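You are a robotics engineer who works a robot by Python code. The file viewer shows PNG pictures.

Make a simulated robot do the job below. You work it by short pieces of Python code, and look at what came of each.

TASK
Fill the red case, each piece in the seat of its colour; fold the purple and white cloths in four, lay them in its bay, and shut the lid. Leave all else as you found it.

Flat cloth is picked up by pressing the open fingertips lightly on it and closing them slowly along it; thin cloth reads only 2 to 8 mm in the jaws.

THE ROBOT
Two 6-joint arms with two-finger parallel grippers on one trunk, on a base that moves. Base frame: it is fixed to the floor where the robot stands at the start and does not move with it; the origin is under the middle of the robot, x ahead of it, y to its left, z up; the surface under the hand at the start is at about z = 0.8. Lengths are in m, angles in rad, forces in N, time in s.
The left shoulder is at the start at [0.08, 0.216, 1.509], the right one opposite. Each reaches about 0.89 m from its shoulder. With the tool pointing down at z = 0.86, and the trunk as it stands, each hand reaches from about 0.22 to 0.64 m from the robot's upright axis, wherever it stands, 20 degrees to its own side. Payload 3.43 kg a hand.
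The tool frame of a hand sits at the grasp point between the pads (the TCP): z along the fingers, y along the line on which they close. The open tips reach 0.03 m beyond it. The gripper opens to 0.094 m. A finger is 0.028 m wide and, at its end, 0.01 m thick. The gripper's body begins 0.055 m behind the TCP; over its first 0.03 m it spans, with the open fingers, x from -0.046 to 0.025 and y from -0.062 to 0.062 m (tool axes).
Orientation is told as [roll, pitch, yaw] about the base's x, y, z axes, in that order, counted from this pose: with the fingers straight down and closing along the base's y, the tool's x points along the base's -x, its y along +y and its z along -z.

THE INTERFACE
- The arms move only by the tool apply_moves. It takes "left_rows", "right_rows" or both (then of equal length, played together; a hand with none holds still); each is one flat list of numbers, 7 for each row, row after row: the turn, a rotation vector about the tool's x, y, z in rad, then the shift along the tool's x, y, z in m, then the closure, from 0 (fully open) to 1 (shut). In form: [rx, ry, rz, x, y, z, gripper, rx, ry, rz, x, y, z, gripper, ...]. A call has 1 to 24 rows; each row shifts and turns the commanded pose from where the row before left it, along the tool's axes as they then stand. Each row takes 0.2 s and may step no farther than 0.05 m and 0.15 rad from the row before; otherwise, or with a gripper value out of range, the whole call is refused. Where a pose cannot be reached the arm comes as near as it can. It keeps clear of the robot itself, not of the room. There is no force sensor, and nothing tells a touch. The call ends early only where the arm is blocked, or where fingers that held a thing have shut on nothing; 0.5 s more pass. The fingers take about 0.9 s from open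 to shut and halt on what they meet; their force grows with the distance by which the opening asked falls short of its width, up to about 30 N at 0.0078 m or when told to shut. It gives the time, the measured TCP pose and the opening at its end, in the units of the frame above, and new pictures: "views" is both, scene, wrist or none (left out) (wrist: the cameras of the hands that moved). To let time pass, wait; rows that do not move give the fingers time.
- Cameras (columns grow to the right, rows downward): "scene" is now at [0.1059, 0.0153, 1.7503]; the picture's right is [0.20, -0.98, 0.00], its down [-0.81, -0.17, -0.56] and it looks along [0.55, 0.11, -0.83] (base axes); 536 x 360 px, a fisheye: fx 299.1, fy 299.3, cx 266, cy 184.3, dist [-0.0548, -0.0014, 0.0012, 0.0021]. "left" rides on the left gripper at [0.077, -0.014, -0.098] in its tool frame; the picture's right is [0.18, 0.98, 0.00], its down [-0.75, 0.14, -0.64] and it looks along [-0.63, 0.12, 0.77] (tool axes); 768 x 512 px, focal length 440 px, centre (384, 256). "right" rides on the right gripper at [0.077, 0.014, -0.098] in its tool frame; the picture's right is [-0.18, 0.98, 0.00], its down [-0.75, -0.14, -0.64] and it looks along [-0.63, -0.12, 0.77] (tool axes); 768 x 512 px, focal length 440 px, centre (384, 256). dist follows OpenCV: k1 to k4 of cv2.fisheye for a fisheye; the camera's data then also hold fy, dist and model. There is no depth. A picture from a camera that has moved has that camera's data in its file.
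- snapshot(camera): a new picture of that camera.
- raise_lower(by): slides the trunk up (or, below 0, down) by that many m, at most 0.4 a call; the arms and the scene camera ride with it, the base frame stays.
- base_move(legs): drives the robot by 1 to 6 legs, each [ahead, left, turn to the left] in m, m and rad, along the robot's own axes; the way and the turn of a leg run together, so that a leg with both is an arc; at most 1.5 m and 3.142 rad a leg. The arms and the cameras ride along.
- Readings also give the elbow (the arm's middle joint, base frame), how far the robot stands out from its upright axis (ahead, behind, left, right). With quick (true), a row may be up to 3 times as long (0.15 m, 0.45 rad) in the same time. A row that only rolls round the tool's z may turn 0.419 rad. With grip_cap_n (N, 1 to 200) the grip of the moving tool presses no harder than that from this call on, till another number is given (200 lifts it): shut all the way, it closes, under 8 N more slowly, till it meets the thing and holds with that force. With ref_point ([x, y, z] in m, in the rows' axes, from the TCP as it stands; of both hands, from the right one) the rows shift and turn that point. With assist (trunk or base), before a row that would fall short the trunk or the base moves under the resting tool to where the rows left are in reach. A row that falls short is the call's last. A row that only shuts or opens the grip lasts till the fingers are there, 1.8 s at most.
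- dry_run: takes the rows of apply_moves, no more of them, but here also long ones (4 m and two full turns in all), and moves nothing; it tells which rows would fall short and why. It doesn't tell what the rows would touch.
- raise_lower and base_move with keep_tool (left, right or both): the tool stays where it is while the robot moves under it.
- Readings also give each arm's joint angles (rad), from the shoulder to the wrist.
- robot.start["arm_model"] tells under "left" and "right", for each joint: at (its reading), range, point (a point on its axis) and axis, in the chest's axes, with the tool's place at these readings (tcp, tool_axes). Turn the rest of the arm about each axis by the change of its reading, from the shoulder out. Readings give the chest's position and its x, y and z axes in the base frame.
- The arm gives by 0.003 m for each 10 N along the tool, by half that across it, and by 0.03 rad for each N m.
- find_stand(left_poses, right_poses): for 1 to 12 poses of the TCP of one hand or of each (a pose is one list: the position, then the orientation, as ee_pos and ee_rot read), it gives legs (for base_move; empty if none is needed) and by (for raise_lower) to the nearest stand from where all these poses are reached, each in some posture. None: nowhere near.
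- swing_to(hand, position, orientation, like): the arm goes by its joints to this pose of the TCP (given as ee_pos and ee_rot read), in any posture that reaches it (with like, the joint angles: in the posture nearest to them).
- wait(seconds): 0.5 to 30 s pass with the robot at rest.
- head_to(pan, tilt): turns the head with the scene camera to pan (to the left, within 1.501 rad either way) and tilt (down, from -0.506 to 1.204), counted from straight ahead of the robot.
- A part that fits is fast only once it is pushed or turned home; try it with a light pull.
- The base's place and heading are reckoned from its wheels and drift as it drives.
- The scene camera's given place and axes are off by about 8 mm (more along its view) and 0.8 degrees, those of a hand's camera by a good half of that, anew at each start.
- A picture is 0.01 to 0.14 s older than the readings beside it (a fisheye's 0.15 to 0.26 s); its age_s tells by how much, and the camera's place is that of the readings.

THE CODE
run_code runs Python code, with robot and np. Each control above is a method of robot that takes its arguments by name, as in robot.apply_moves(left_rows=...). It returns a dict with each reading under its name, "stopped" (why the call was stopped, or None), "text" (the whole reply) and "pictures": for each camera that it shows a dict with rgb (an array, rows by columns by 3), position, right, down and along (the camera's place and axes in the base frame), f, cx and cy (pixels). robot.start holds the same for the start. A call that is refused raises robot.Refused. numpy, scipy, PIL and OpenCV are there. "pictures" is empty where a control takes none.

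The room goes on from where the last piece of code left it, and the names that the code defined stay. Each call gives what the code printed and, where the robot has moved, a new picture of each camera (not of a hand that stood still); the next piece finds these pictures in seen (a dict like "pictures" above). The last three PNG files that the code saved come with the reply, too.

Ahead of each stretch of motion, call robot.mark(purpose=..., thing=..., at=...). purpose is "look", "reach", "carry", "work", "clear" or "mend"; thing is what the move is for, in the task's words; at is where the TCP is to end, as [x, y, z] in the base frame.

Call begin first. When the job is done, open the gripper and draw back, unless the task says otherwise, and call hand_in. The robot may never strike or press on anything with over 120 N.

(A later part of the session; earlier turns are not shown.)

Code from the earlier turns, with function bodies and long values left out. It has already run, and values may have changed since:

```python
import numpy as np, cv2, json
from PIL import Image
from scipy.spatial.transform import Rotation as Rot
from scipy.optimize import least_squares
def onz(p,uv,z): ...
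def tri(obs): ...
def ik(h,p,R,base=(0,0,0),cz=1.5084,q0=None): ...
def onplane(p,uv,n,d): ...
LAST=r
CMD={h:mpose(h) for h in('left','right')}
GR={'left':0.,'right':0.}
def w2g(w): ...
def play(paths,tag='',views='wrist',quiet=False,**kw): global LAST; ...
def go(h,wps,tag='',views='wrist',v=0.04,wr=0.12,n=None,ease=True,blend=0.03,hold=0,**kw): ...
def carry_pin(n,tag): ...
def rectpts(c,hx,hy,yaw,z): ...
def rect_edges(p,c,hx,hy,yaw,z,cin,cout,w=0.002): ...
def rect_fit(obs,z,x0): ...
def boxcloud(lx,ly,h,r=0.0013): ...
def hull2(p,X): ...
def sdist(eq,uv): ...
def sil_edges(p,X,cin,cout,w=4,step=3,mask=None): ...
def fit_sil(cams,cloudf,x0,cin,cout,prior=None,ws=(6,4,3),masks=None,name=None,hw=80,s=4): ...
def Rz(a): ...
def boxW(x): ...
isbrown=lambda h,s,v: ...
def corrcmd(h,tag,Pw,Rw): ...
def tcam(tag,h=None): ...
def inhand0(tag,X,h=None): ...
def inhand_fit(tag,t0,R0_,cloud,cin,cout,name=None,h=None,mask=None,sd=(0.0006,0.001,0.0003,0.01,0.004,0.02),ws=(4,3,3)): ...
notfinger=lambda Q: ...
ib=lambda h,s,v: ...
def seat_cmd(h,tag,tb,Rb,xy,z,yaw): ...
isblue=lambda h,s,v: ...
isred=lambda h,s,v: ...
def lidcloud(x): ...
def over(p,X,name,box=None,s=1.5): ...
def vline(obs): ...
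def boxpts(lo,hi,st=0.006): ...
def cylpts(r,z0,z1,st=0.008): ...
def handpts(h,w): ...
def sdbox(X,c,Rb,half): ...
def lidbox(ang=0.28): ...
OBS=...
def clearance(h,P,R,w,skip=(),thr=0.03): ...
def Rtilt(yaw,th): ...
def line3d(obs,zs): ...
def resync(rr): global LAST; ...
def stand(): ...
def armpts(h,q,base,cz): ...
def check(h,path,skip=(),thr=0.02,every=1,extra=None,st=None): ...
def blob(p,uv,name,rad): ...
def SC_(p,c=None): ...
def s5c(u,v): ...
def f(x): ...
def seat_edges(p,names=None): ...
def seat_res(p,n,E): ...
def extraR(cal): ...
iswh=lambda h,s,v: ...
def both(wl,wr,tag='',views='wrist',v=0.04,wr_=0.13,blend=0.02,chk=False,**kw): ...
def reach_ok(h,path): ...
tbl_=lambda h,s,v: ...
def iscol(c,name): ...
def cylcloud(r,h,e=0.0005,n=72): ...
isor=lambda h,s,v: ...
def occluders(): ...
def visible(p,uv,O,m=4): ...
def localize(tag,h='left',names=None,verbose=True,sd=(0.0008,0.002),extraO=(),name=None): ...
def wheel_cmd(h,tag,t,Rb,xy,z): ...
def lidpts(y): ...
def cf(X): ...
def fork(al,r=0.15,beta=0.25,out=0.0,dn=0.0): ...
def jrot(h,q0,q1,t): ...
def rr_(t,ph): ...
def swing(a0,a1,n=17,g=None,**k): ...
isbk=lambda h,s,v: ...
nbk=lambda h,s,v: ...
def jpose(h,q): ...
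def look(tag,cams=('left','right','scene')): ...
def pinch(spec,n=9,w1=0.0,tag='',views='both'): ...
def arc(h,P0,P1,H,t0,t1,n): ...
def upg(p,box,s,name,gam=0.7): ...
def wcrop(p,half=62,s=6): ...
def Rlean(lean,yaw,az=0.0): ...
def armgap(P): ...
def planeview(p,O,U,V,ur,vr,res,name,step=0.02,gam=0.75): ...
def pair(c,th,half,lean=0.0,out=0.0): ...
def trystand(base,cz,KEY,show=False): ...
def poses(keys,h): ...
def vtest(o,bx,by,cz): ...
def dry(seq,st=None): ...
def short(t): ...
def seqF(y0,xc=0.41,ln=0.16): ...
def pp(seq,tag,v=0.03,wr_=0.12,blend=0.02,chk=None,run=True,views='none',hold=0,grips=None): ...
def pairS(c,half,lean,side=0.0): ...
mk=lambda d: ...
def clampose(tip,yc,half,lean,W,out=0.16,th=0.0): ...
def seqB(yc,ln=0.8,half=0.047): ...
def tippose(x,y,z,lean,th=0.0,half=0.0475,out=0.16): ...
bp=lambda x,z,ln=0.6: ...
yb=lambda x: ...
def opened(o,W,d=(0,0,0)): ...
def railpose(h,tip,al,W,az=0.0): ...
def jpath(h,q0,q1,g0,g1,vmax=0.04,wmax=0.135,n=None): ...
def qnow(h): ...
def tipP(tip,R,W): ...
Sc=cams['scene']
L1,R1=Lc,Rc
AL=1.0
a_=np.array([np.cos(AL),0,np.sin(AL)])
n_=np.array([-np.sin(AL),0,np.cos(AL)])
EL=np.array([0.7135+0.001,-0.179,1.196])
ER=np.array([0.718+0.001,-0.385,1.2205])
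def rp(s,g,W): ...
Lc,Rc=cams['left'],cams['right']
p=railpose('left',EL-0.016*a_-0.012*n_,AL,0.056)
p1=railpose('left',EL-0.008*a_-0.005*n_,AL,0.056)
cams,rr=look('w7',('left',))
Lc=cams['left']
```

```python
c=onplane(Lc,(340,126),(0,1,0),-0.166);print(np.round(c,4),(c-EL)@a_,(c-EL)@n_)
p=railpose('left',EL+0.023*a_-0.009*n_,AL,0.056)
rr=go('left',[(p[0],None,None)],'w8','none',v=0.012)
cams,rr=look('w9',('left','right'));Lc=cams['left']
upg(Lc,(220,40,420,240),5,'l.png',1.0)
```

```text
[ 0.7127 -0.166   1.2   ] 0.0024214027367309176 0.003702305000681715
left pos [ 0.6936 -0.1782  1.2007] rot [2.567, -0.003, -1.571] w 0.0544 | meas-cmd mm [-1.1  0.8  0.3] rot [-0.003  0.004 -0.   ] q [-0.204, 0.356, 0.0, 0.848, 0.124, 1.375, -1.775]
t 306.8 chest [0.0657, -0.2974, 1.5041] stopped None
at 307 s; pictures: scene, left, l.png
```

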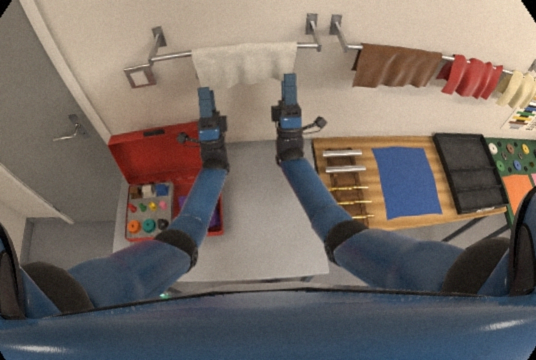

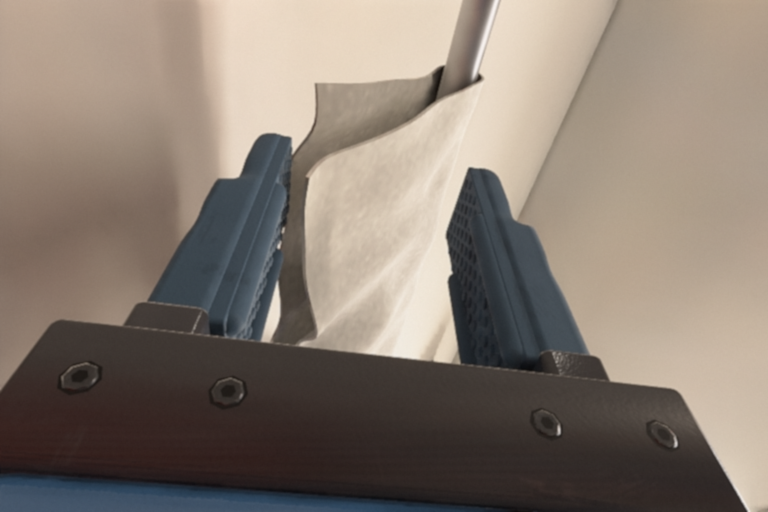

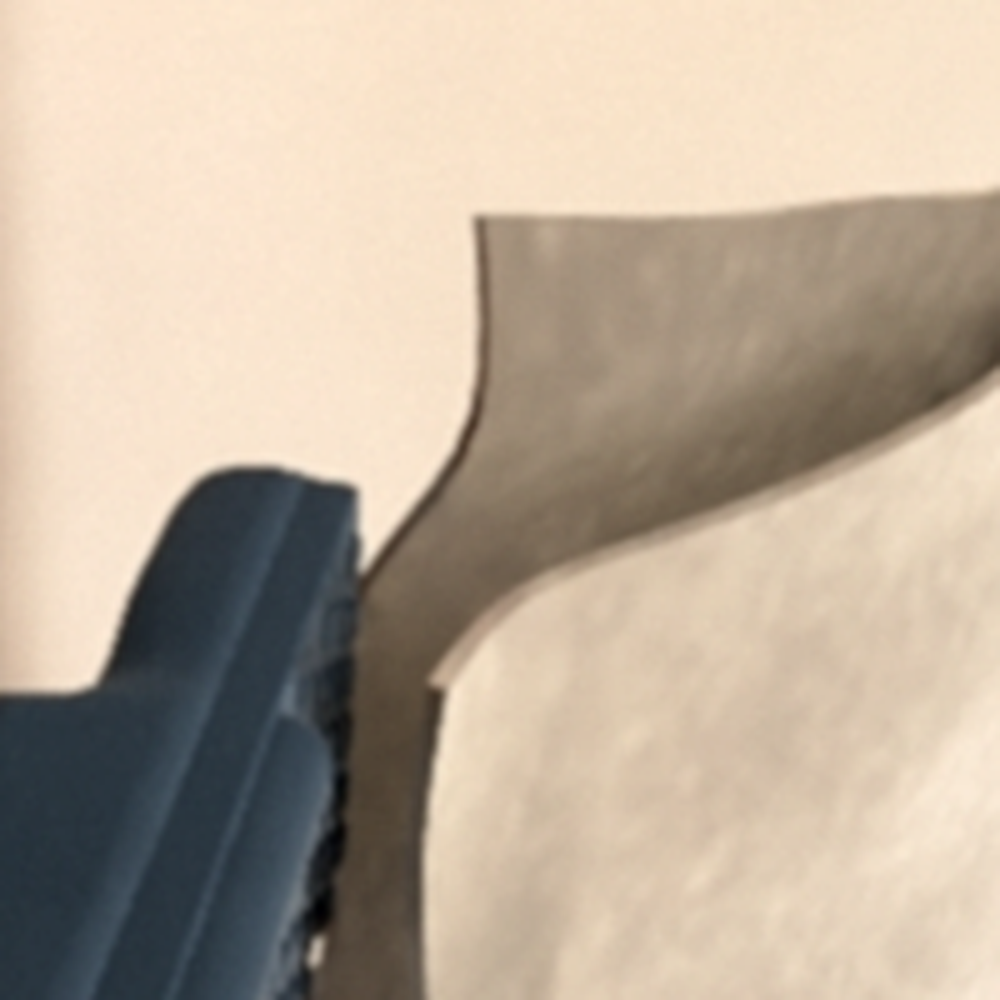

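```python
robot.mark(purpose='reach',thing='white cloth',at=[0.707,-0.179,1.193])
Ws=[0.046,0.036,0.026,0.017,0.009,0.003];P={'left':[],'right':[]}
for i,W in enumerate(Ws):
    t=min(1,(i+1)/4)
    P['left'].append(railpose('left',EL+0.023*a_+(-0.009+0.014*t)*n_,AL,W));P['right'].append(railpose('right',ER+0.022*a_+(-0.0045+0.009*t)*n_,AL,W))
for h in P:
    e=P[h][-1];P[h][-1]=(e[0],e[1],1.0);P[h]+=[P[h][-1]]*2
rr=play(P,'w10','none')
cams,rr=look('w11');Lc,Rc=cams['left'],cams['right']
upg(Lc,(280,40,500,240),4,'l.png',1.0);upg(Rc,(260,40,520,240),4,'r.png',1.0)
```

```text
left pos [ 0.7035 -0.1778  1.1939] rot [2.573, -0.005, -1.571] w 0.0022 | meas-cmd mm [-1.7  1.2  0.3] rot [-0.005 -0.002 -0.   ] q [-0.199, 0.424, 0.0, 0.71, 0.119, 1.45, -1.761]
right pos [ 0.7078 -0.384   1.2182] rot [-2.571, 0.003, 1.571] w 0.0058 | meas-cmd mm [-1.8  1.   1.2] rot [-0.003 -0.     0.   ] q [-0.291, 0.443, 0.0, 0.768, 0.148, 1.381, -1.836]
t 308.6 chest [0.0654, -0.2974, 1.5041] stopped None
at 309 s; pictures: scene, right, left, l.png, r.png
```

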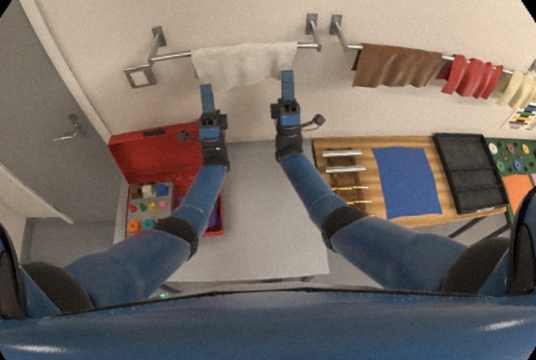

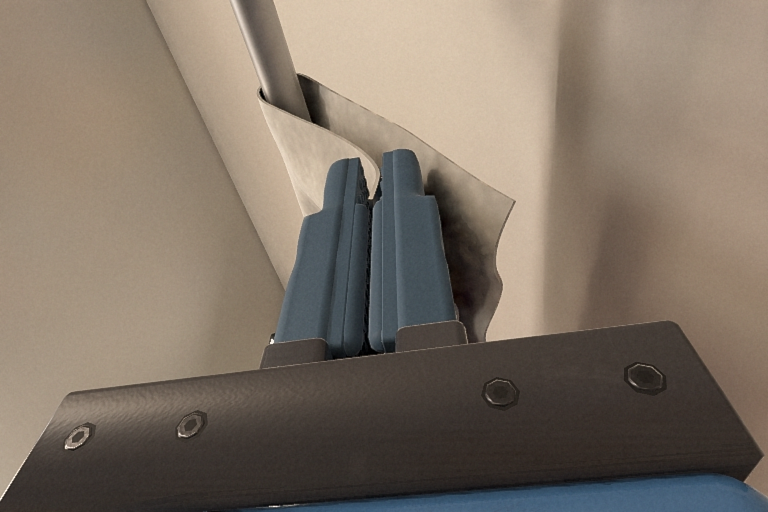

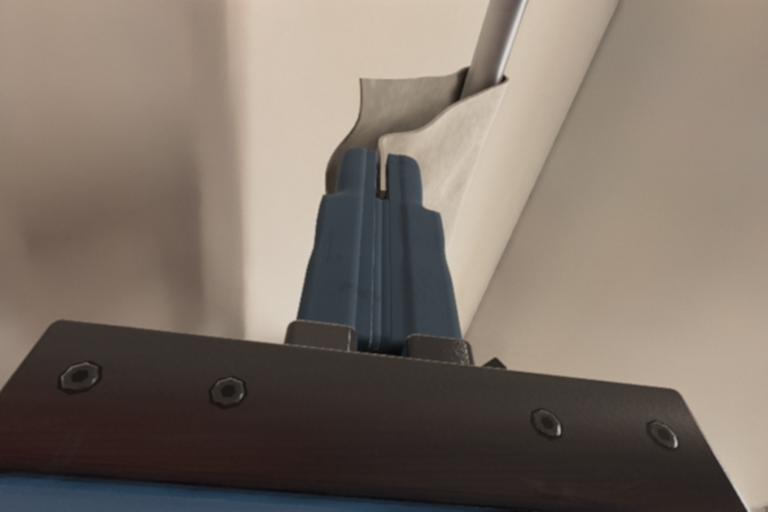

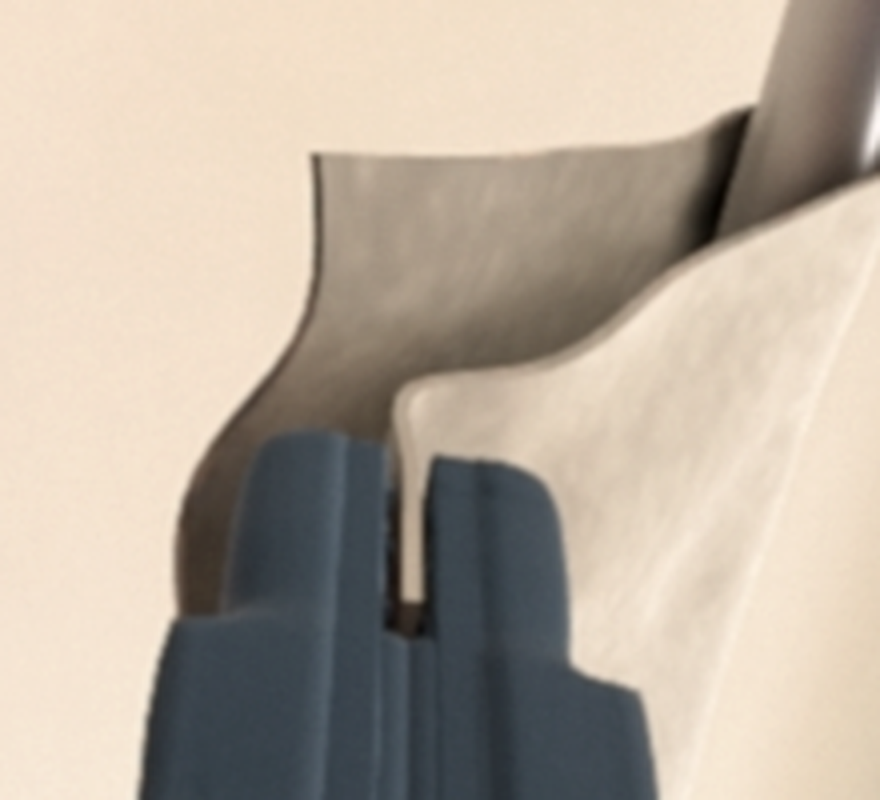

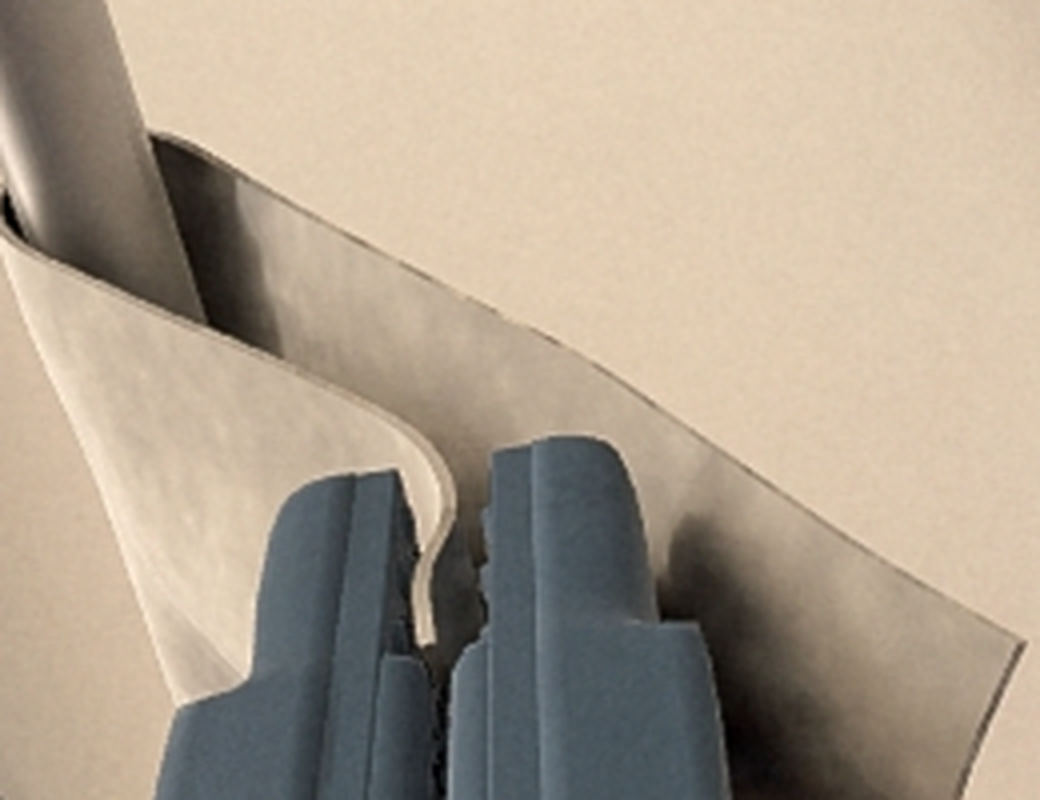

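```python
def rp2(x,yc,z,al,half=0.107,dz=0.0):
    return {'left':railpose('left',(x,yc+half,z-dz),al,0.003)[:2],'right':railpose('right',(x,yc-half,z+dz),al,0.003)[:2]}
robot.mark(purpose='carry',thing='white cloth',at=[0.545,-0.2,1.13])
rr=pp([rp2(0.695,-0.288,1.205,0.95,0.104,0.008),rp2(0.64,-0.302,1.175,0.8,0.106,0.002),rp2(0.565,-0.31,1.15,0.6,0.107)],'w12',v=0.016,blend=0.015,chk=5)
cams,rr=look('w13');Lc,Rc=cams['left'],cams['right']
```

```text
left
0 [ 0.7  -0.18  1.19]  [-0.23  0.44  0.67  0.12  1.46 -1.77] {}
5 [ 0.641 -0.191  1.161]  [-0.31  0.17  1.03  0.2   1.25 -1.86] {}
10 [ 0.57  -0.2    1.141]  [-0.43 -0.1   1.38  0.37  1.05 -2.04] {}
13 [ 0.539 -0.203  1.134]  [-0.51 -0.2   1.49  0.48  1.   -2.14] {}
right
0 [ 0.703 -0.386  1.212]  [-0.26  0.4   0.82  0.15  1.36 -1.84] {}
5 [ 0.641 -0.402  1.17 ]  [-0.28  0.14  1.11  0.21  1.21 -1.87] {}
10 [ 0.57  -0.413  1.143]  [-0.35 -0.14  1.42  0.33  1.02 -1.98] {}
13 [ 0.539 -0.417  1.134]  [-0.39 -0.25  1.53  0.41  0.97 -2.05] {}
[111, 111, 112, 113, 114, 115, 115, 116, 117, 117, 117, 118, 118, 118]
14 rows: every row is in reach
left pos [ 0.5373 -0.2027  1.1342] rot [2.171, 0.002, -1.569] w 0.0022 | meas-cmd mm [-2.1  0.3 -0.1] rot [ 0.002 -0.     0.002] q [-0.487, -0.223, 0.0, 1.511, 0.489, 1.004, -2.152]
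right pos [ 0.5374 -0.4164  1.1353] rot [-2.169, 0.002, 1.571] w 0.0022 | meas-cmd mm [-2.   0.6  1. ] rot [-0.002  0.002  0.   ] q [-0.421, -0.237, 0.0, 1.527, 0.41, 0.96, -2.054]
t 314.3 chest [0.0654, -0.2974, 1.5041] stopped None
at 315 s; pictures: scene, right, left
```

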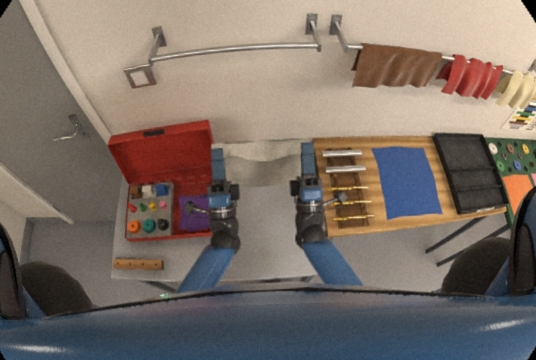

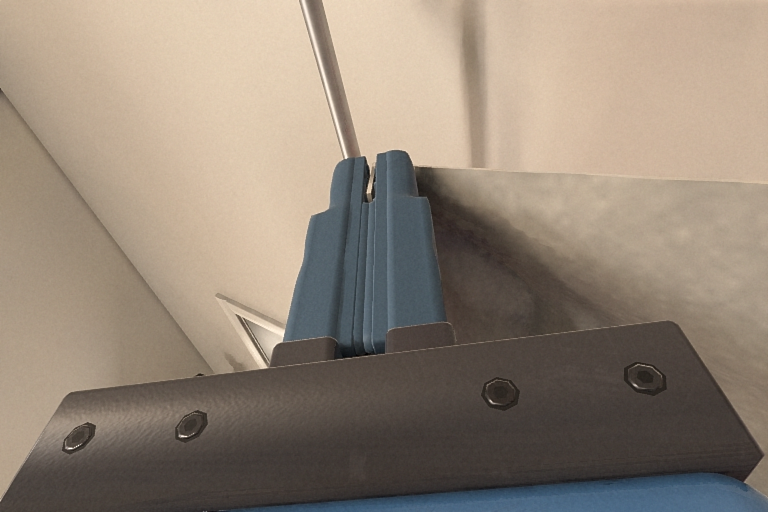

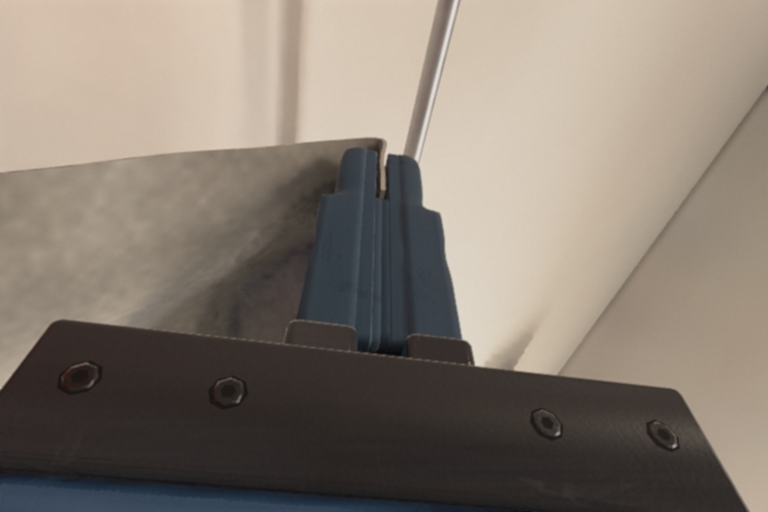

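```python
def wristpath(goal,N):
    """wrist joints run evenly, the fingertips run on a straight line"""
    base,cz=stand();P={}
    w=np.ones(N);w[0]=0.55;w[-1]=0.35;w[-2]=0.75;tt=np.cumsum(w)/w.sum()
    for h in goal:
        q0=qnow(h);g=q0.copy();g[4]=0;g[5]=-1.7;g[6]=-1.3
        q1,e=ik(h,goal[h][0],goal[h][1],base,cz,g);assert e<1e-3,e
        T0=CMD[h][0]+0.03*CMD[h][1][:,2];T1=goal[h][0]+0.03*goal[h][1][:,2];q=q0.copy();out=[]
        for t in tt:
            q[4:]=q0[4:]*(1-t)+q1[4:]*t;T=T0*(1-t)+T1*t
            def f(x):
                qq=q.copy();qq[[0,1,3]]=x;p,R=jpose(h,qq);return p+0.03*R[:,2]-T
            s=least_squares(f,q[[0,1,3]]);q[[0,1,3]]=s.x;out.append((*jpose(h,q),GR[h]))
        P[h]=out
    return P
goal=pair((0.46,-0.295,1.09),0.0,0.108,0.28)
P=wristpath(goal,19)
for h in P:
    print(h,max(Rot.from_matrix(a[1].T@b[1]).magnitude() for a,b in zip([CMD[h]]+P[h][:-1],P[h])),[np.round(p[1][:,0],2).tolist() for p in P[h][::4]]);check(h,P[h],every=3)
print(armgap(P));t=short(dry([{h:P[h][i] for h in P} for i in range(19)]));print(t)
```

```text
left 0.13022391020533364 [[0.04, 1.0, 0.01], [0.25, 0.97, 0.01], [0.3, 0.95, -0.07], [0.24, 0.96, -0.11], [0.07, 1.0, -0.05]]
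0 [ 0.536 -0.201  1.133]  [-0.49 -0.24  1.55  0.46  0.91 -2.11] {}
3 [ 0.516 -0.193  1.126]  [-0.38 -0.43  1.85  0.36  0.41 -1.96] {}
6 [ 0.5   -0.188  1.12 ]  [-0.29 -0.52  2.09  0.26 -0.08 -1.81] {}
9 [ 0.486 -0.185  1.114]  [-0.26 -0.52  2.27  0.16 -0.57 -1.65] {}
12 [ 0.474 -0.184  1.106]  [-0.28 -0.43  2.37  0.06 -1.06 -1.5 ] {}
15 [ 0.465 -0.185  1.098]  [-0.35 -0.27  2.37 -0.04 -1.56 -1.34] {}
18 [ 0.46  -0.187  1.09 ]  [-0.4  -0.11  2.27 -0.11 -1.9  -1.23] {}
right 0.1259551306479441 [[0.04, -1.0, 0.01], [0.22, -0.98, -0.01], [0.27, -0.96, -0.08], [0.21, -0.97, -0.12], [0.06, -1.0, -0.05]]
0 [ 0.536 -0.418  1.133]  [-0.38 -0.29  1.59  0.39  0.88 -2.02] {}
3 [ 0.516 -0.42   1.126]  [-0.29 -0.46  1.89  0.3   0.39 -1.88] {}
6 [ 0.5   -0.42   1.121]  [-0.23 -0.55  2.12  0.21 -0.1  -1.74] {}
9 [ 0.486 -0.418  1.114]  [-0.22 -0.55  2.29  0.12 -0.59 -1.6 ] {}
12 [ 0.474 -0.414  1.107]  [-0.26 -0.45  2.39  0.04 -1.07 -1.46] {}
15 [ 0.465 -0.408  1.098]  [-0.34 -0.28  2.38 -0.05 -1.56 -1.32] {}
18 [ 0.46  -0.403  1.09 ]  [-0.39 -0.12  2.28 -0.11 -1.9  -1.22] {}
[127, 137, 146, 155, 162, 168, 173, 176, 176, 174, 171, 167, 162, 156, 149, 141, 133, 126, 120]
right hand would fall short: row 7 (row 7: the arm can't take that pose from this posture; short by 0.004 m and 0.07 rad
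at 317 s; pictures: scene
```

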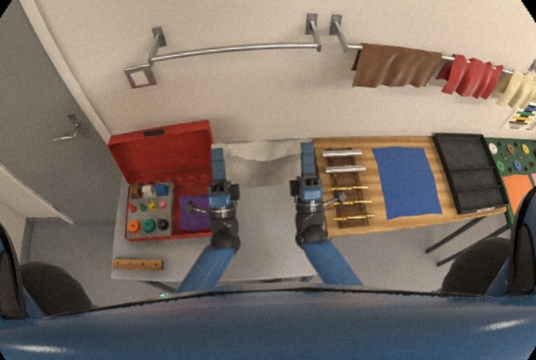

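```python
good=[]
for N in [17,18,20,21,22]:
    P=wristpath(goal,N);mx=max(Rot.from_matrix(a[1].T@b[1]).magnitude() for h in P for a,b in zip([CMD[h]]+P[h][:-1],P[h]))
    t=short(dry([{h:P[h][i] for h in P} for i in range(N)]));print(N,round(mx,3),t)
    if t.startswith('every') and mx<0.149: good.append((N,P))
```

```text
17 0.144 every row is in reach
18 0.137 every row is in reach
20 0.124 every row is in reach
21 0.119 every row is in reach
22 0.114 right hand would fall short: row 8, 9, 10, 11, 12, 13, 14 (row 8: the arm can't take that pose from this posture; short by 0.004 m and 0.07 rad
at 317 s; pictures: scene
```

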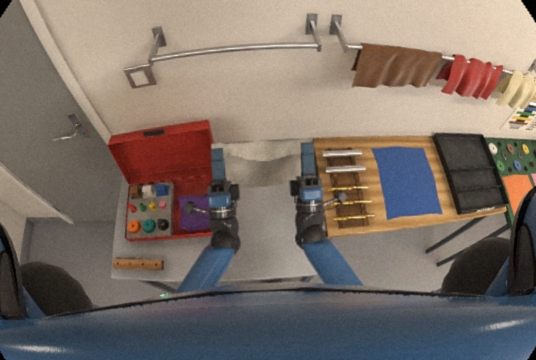

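```python
P=good[0][1]
robot.mark(purpose='carry',thing='white cloth',at=[0.46,-0.187,1.09])
rr=play(P,'w14','none')
cams,rr=look('w15');Lc,Rc=cams['left'],cams['right']
upg(cams['scene'],(200,150,340,270),8,'s.png',1.0)
```

```text
left pos [ 0.4586 -0.187   1.0905] rot [0.283, -0.005, -1.573] w 0.0018 | meas-cmd mm [-1.4  0.   0.5] rot [-0.005 -0.003 -0.002] q [-0.374, -0.131, 0.0, 2.297, -0.106, -1.899, -1.232]
right pos [ 0.4583 -0.4023  1.0904] rot [-0.279, 0.002, 1.569] w 0.0022 | meas-cmd mm [-1.7  0.7  0.4] rot [-0.002  0.001 -0.002] q [-0.422, -0.106, 0.0, 2.272, -0.119, -1.906, -1.213]
t 321.5 chest [0.0658, -0.2974, 1.5043] stopped None
at 322 s; pictures: scene, right, left, s.png
```

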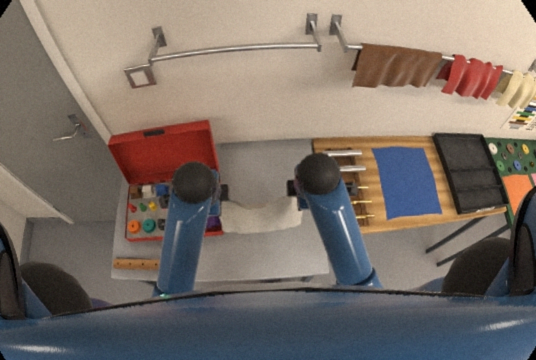

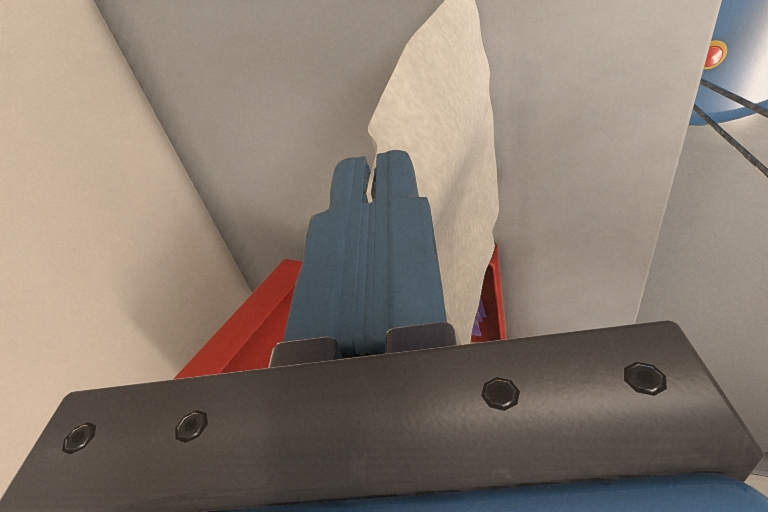

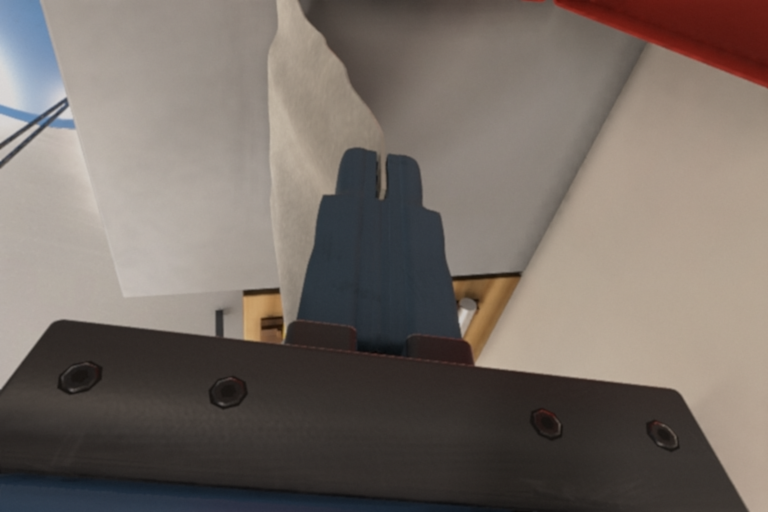

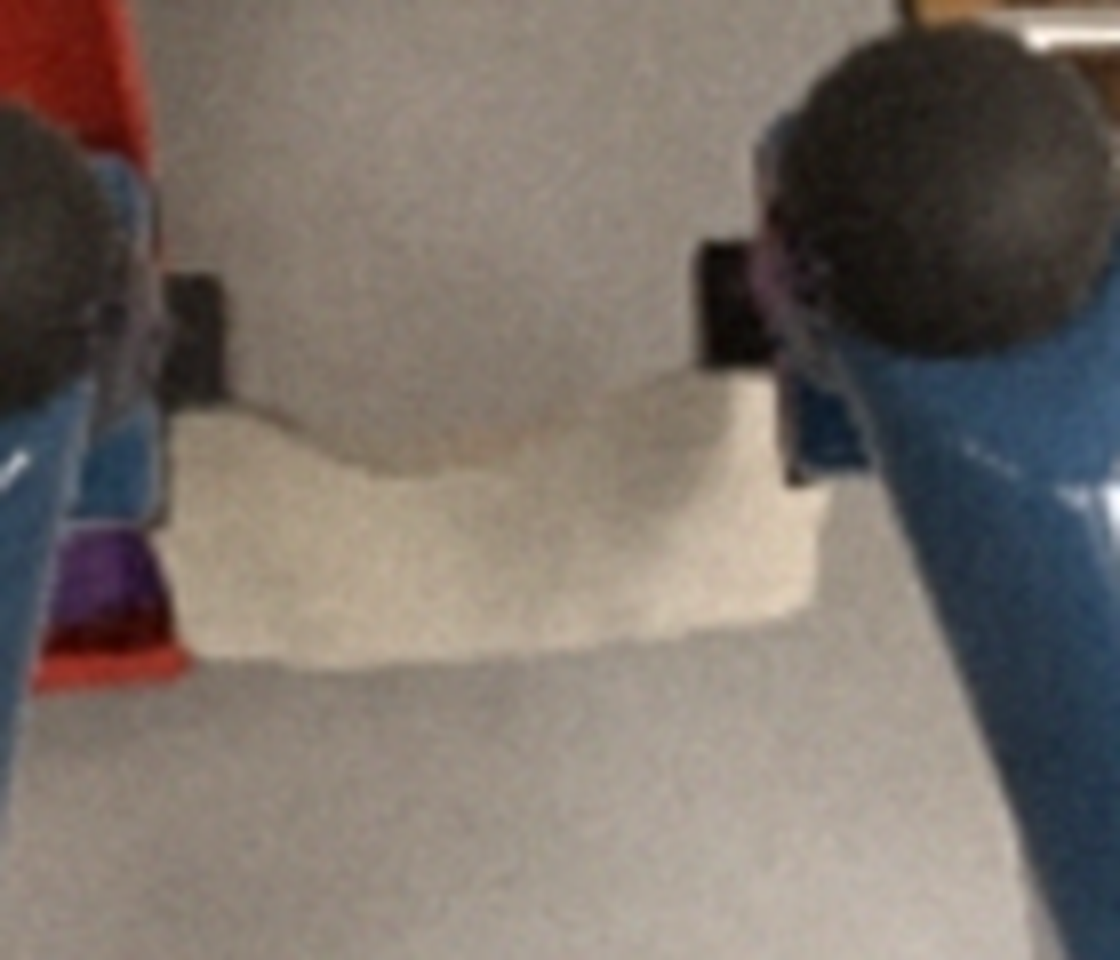

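```python
Sc=cams['scene']
print('LL',tri([(Rc,(496,240)),(Sc,(223.8,231.9))]))
print('LR on z',[np.round(onz(Sc,(300.5,225.5),z),3) for z in [0.82,0.83]])
HF=0.112;G=-np.pi/2
def seqW(y0,zt,xc=0.408):
    return [pair((0.448,-0.305,1.088),-0.4,HF,0.23),pair((0.43,-0.315,1.085),-0.8,HF,0.2),pair((0.415,y0,1.08),-1.2,HF,0.17),pair((xc-0.003,y0,zt),G,HF,0.14),
            pair((xc,y0-0.03,zt-0.022),G,HF,0.07),pair((xc,y0-0.075,1.01),G,HF,0.0),pair((xc,y0-0.125,0.95),G,HF),pair((xc,y0-0.14,0.91),G,HF),pair((xc,y0-0.06,0.90),G,HF),pair((xc,y0-0.005,0.842),G,HF),pair((xc,y0+0.035,0.845),G,HF)]
for y0,zt in [(-0.315,1.072),(-0.325,1.075)]: print(y0,zt,short(dry(seqW(y0,zt))))
```

```text
LL (array([ 0.4604, -0.1726,  0.8113]), array([0.0039, 0.0039]))
LR on z [array([ 0.466, -0.423,  0.82 ]), array([ 0.463, -0.422,  0.83 ])]
-0.315 1.072 right hand would fall short: row 4 (row 4: joint 5 at its end (1 is at the shoulder); short by 0.015 m and 0.122 rad
-0.325 1.075 right hand would fall short: row 4 (row 4: joint 5 at its end (1 is at the shoulder); short by 0.015 m and 0.122 rad
at 322 s; pictures: scene
```

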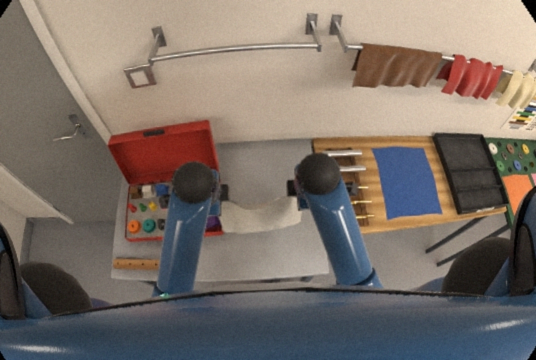

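```python
import inspect
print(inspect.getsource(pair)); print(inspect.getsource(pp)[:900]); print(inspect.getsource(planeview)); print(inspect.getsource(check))
cams,rr=look('w0')
Image.fromarray(cams['scene']['rgb']).resize((1608,1080),Image.LANCZOS).save('s.png')
Image.fromarray(cams['left']['rgb']).save('l.png');Image.fromarray(cams['right']['rgb']).save('r.png')
print(LAST['text'])
```

```text
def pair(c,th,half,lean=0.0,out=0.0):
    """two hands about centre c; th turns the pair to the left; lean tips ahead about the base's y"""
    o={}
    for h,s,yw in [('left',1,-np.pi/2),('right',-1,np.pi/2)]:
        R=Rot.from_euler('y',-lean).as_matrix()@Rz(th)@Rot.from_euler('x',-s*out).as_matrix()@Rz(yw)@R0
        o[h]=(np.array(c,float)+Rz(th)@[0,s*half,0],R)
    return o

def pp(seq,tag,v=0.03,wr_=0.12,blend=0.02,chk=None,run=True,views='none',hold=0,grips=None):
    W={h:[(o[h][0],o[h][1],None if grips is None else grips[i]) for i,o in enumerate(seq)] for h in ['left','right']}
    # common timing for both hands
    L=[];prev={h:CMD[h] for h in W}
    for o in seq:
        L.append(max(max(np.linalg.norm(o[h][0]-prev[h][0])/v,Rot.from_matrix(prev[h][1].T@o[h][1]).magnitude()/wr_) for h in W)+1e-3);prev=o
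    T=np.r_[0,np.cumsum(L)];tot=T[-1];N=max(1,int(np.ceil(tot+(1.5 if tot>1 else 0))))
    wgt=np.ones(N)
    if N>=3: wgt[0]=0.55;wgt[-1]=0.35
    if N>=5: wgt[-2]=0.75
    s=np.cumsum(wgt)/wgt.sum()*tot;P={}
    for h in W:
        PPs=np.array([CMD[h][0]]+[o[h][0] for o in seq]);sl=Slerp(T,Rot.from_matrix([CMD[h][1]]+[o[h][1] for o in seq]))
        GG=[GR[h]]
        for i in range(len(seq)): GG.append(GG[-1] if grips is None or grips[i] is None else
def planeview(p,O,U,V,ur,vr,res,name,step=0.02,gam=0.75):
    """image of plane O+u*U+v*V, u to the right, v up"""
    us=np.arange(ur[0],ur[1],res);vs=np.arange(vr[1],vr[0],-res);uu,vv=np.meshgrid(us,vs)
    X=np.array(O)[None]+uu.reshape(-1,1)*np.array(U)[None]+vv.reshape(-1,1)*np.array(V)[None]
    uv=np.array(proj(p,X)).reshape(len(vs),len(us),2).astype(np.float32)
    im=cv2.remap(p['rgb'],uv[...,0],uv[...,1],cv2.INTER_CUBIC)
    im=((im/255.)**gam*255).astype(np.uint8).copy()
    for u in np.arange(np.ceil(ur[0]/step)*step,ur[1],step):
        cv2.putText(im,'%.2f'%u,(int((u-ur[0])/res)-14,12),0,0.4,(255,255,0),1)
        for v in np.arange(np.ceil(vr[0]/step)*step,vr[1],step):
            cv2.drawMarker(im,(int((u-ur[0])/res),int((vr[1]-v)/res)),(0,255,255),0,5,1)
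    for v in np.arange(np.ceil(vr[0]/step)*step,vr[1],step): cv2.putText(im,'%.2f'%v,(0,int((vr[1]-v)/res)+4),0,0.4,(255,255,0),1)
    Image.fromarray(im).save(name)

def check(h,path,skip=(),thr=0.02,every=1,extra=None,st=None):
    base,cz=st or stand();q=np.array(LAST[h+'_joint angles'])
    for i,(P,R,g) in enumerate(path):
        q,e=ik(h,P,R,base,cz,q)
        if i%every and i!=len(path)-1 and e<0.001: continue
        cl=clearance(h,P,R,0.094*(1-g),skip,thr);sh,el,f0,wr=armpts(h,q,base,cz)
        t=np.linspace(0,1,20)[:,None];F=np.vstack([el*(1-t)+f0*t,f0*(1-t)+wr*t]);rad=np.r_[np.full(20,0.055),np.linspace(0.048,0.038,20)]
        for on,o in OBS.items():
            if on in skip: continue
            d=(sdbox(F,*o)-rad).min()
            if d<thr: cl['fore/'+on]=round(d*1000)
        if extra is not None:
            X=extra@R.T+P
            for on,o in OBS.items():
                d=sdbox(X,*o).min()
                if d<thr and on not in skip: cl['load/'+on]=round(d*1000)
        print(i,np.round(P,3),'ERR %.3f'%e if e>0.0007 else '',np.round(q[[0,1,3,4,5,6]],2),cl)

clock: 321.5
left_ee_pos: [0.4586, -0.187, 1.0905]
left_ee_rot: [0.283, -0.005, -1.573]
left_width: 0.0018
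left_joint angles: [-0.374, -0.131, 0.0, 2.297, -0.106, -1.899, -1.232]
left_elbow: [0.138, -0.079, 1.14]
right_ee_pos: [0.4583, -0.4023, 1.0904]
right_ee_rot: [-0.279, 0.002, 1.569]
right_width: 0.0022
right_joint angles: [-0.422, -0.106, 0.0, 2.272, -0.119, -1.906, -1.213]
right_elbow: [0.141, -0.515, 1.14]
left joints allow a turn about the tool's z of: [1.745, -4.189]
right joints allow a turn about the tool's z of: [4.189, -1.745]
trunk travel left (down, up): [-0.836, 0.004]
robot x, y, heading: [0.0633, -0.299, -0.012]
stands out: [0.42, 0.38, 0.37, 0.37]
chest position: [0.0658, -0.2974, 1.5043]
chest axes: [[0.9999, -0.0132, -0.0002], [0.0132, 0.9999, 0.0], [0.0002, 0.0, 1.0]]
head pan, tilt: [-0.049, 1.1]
at 322 s; pictures: s.png, l.png, r.png
```

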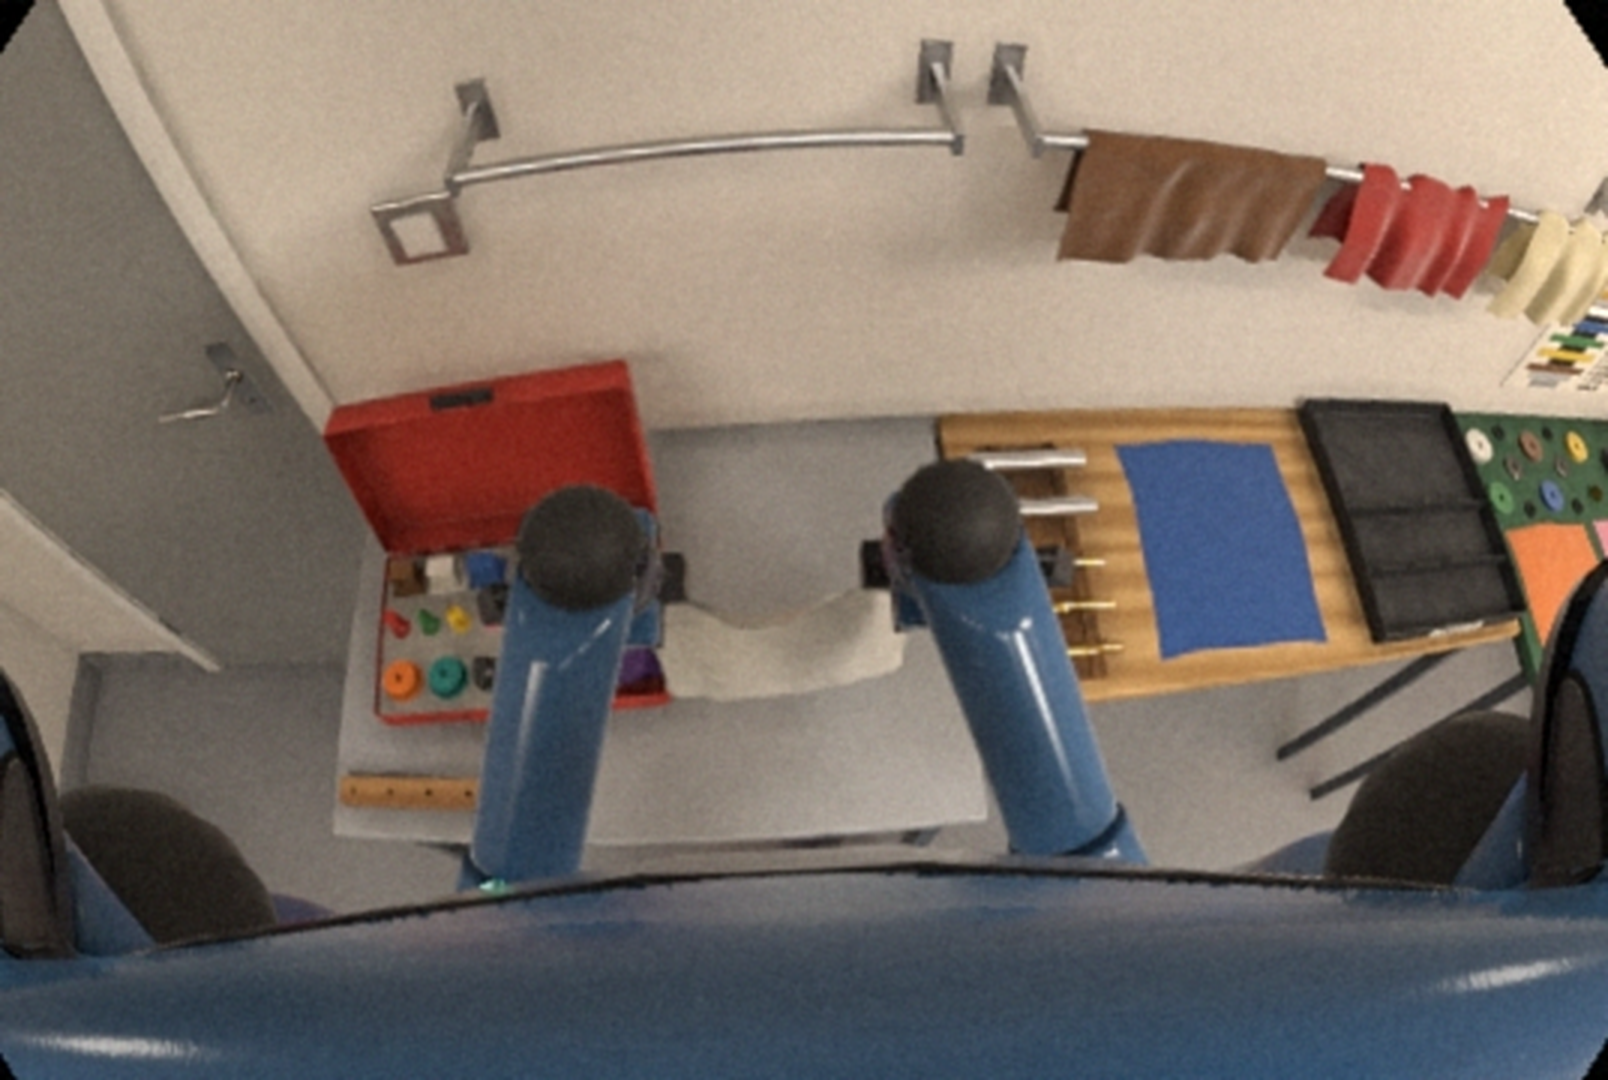

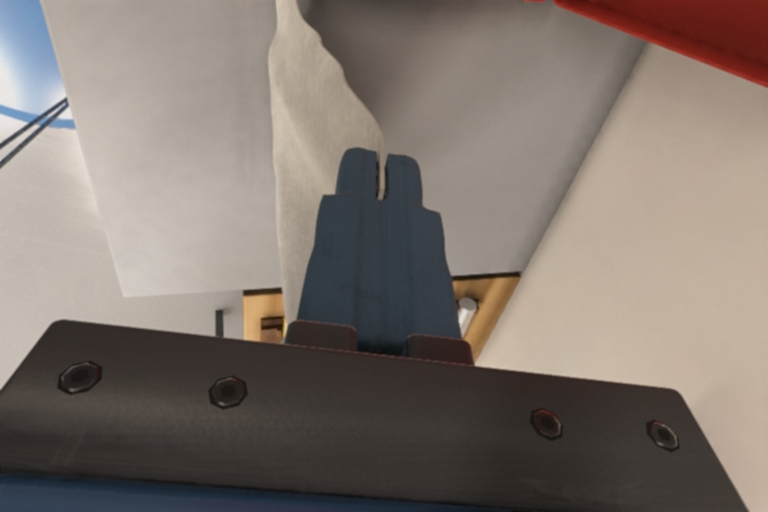

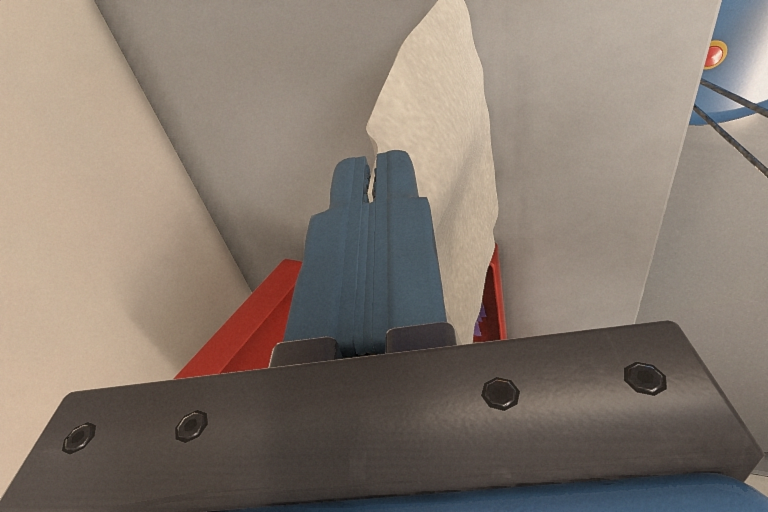

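```python
G=-np.pi/2;HF=0.112
def seqW(y0,zt,xc=0.408,ln=0.2):
    return [pair((0.448,-0.305,1.088),-0.4,HF,0.25),pair((0.43,-0.315,1.085),-0.8,HF,0.24),pair((0.415,y0,1.08),-1.2,HF,0.22),pair((xc-0.003,y0,zt),G,HF,ln),
            pair((xc,y0-0.03,zt-0.022),G,HF,ln*0.6),pair((xc,y0-0.075,1.01),G,HF,0.03),pair((xc,y0-0.125,0.95),G,HF),pair((xc,y0-0.14,0.91),G,HF),pair((xc,y0-0.06,0.90),G,HF),pair((xc,y0-0.005,0.842),G,HF),pair((xc,y0+0.035,0.845),G,HF)]
for ln in [0.14,0.2,0.26,0.32]:
  for y0 in [-0.30,-0.32]:
    print(ln,y0,short(dry(seqW(y0,1.072,ln=ln))))
```

```text
0.14 -0.3 right hand would fall short: row 4 (row 4: joint 5 at its end (1 is at the shoulder); short by 0.015 m and 0.122 rad
0.14 -0.32 every row is in reach
0.2 -0.3 right hand would fall short: row 4 (row 4: the arm would meet the robot's body; short by 0.011 m and 0.087 rad
0.2 -0.32 every row is in reach
0.26 -0.3 right hand would fall short: row 4 (row 4: the arm would meet the robot's body; short by 0.02 m and 0.157 rad
0.26 -0.32 right hand would fall short: row 4 (row 4: the arm would meet the robot's body; short by 0.009 m and 0.07 rad
0.32 -0.3 right hand would fall short: row 4 (row 4: the arm would meet the robot's body; short by 0.024 m and 0.209 rad
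0.32 -0.32 right hand would fall short: row 4 (row 4: the arm would meet the robot's body; short by 0.016 m and 0.14 rad
at 322 s; pictures: scene
```

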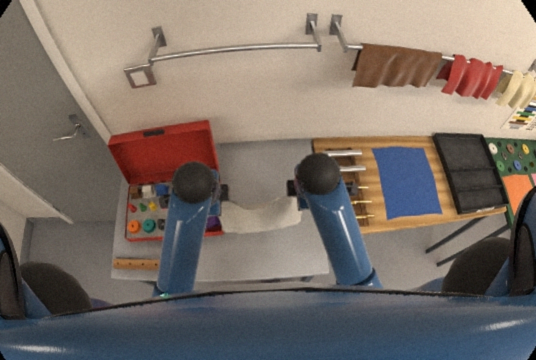

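```python
S=seqW(-0.322,1.074,ln=0.17)
P=pp(S,'x',v=0.025,wr_=0.12,chk=3,run=False)
print(OBS.keys())
```

```text
left
0 [ 0.465 -0.189  1.09 ]  [-0.4  -0.09  2.25 -0.11 -1.91 -1.3 ] {}
3 [ 0.492 -0.204  1.088]  [-0.41  0.    2.15 -0.1  -1.92 -1.64] {}
6 [ 0.508 -0.234  1.085]  [-0.46  0.07  2.06 -0.11 -1.91 -1.94] {}
9 [ 0.517 -0.272  1.081]  [-0.54  0.14  1.96 -0.12 -1.91 -2.21] {}
12 [ 0.518 -0.311  1.076]  [-0.61  0.21  1.86 -0.11 -1.91 -2.49] {}
15 [ 0.52  -0.362  1.042]  [-0.68  0.31  1.61 -0.05 -1.86 -2.49] {}
18 [ 0.52  -0.414  0.99 ]  [-0.74  0.42  1.29 -0.01 -1.69 -2.42] {}
21 [ 0.52  -0.454  0.93 ]  [-0.79  0.55  0.88  0.   -1.43 -2.36] {}
24 [ 0.52  -0.411  0.904]  [-0.73  0.46  0.95  0.   -1.41 -2.42] {}
27 [ 0.52  -0.351  0.868]  [-0.64  0.36  0.99  0.   -1.35 -2.52] {}
30 [ 0.52  -0.296  0.844]  [-0.53  0.28  1.03  0.   -1.31 -2.62] {'finger/table': 14}
31 [ 0.52  -0.287  0.845]  [-0.51  0.27  1.05  0.   -1.32 -2.64] {'finger/table': 15}
right
0 [ 0.451 -0.404  1.09 ]  [-0.4  -0.14  2.3  -0.12 -1.91 -1.15] {}
3 [ 0.402 -0.407  1.088]  [-0.46 -0.26  2.41 -0.12 -1.92 -0.73] {}
6 [ 0.355 -0.394  1.085]  [-0.63 -0.36  2.48 -0.15 -1.91 -0.23] {}
9 [ 0.319 -0.369  1.081]  [-0.84 -0.39  2.48 -0.18 -1.94  0.32] {}
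12 [ 0.298 -0.333  1.076]  [-1.   -0.33  2.43 -0.17 -2.    0.83] {}
15 [ 0.296 -0.362  1.042]  [-0.84 -0.4   2.38 -0.07 -1.91  0.83] {}
18 [ 0.296 -0.414  0.99 ]  [-0.59 -0.51  2.28 -0.01 -1.75  0.6 ] {}
21 [ 0.296 -0.454  0.93 ]  [-0.36 -0.55  2.11  0.   -1.56  0.37] {}
24 [ 0.296 -0.411  0.904]  [-0.59 -0.48  1.99  0.   -1.51  0.6 ] {}
27 [ 0.296 -0.351  0.868]  [-0.81 -0.36  1.79  0.   -1.44  0.83] {}
30 [ 0.296 -0.296  0.844]  [-0.96 -0.22  1.61  0.   -1.39  0.97] {'finger/table': 14}
31 [ 0.296 -0.287  0.845]  [-0.98 -0.2   1.6   0.   -1.39  0.99] {'finger/table': 15}
[119, 119, 122, 124, 122, 115, 104, 91, 77, 64, 51, 36, 21, 15, 23, 36, 43, 49, 55, 59, 62, 66, 67, 63, 56, 50, 45, 43, 40, 35, 27, 24]
32 rows: every row is in reach
dict_keys(['lid', 'case', 'wall', 'frame', 'door', 'table', 'rail'])
at 322 s; pictures: scene
```

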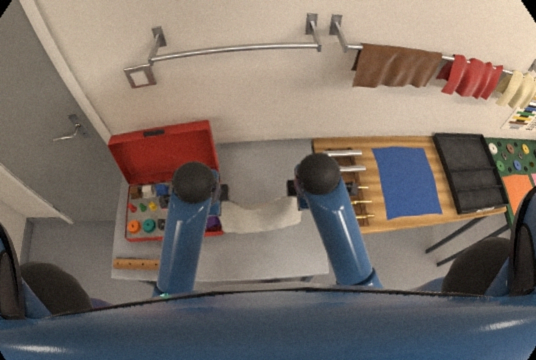

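```python
Y0=-0.326;XC=0.408
S=seqW(Y0,1.074,ln=0.155)
robot.mark(purpose='work',thing='white cloth',at=[0.52,Y0-0.03,1.052])
rr=pp(S[:5],'w1',v=0.025,wr_=0.12)
cams,rr=look('w1')
Image.fromarray(cams['scene']['rgb']).resize((1608,1080),Image.LANCZOS).save('s.png')
```

```text
17 rows: every row is in reach
left pos [ 0.5181 -0.3558  1.0527] rot [0.0, 0.098, -3.138] w 0.0018 | meas-cmd mm [-1.9  0.2  0.7] rot [ 0.    -0.005  0.004] q [-0.649, 0.284, 0.0, 1.688, -0.063, -1.895, -2.498]
right pos [ 0.2944 -0.355   1.0524] rot [0.0, -0.098, 0.002] w 0.0022 | meas-cmd mm [-1.6  1.   0.4] rot [ 0.    -0.005  0.002] q [-0.892, -0.368, 0.0, 2.384, -0.08, -1.953, 0.845]
t 326.1 chest [0.0656, -0.2974, 1.5043] stopped None
at 327 s; pictures: scene, right, left, s.png
```

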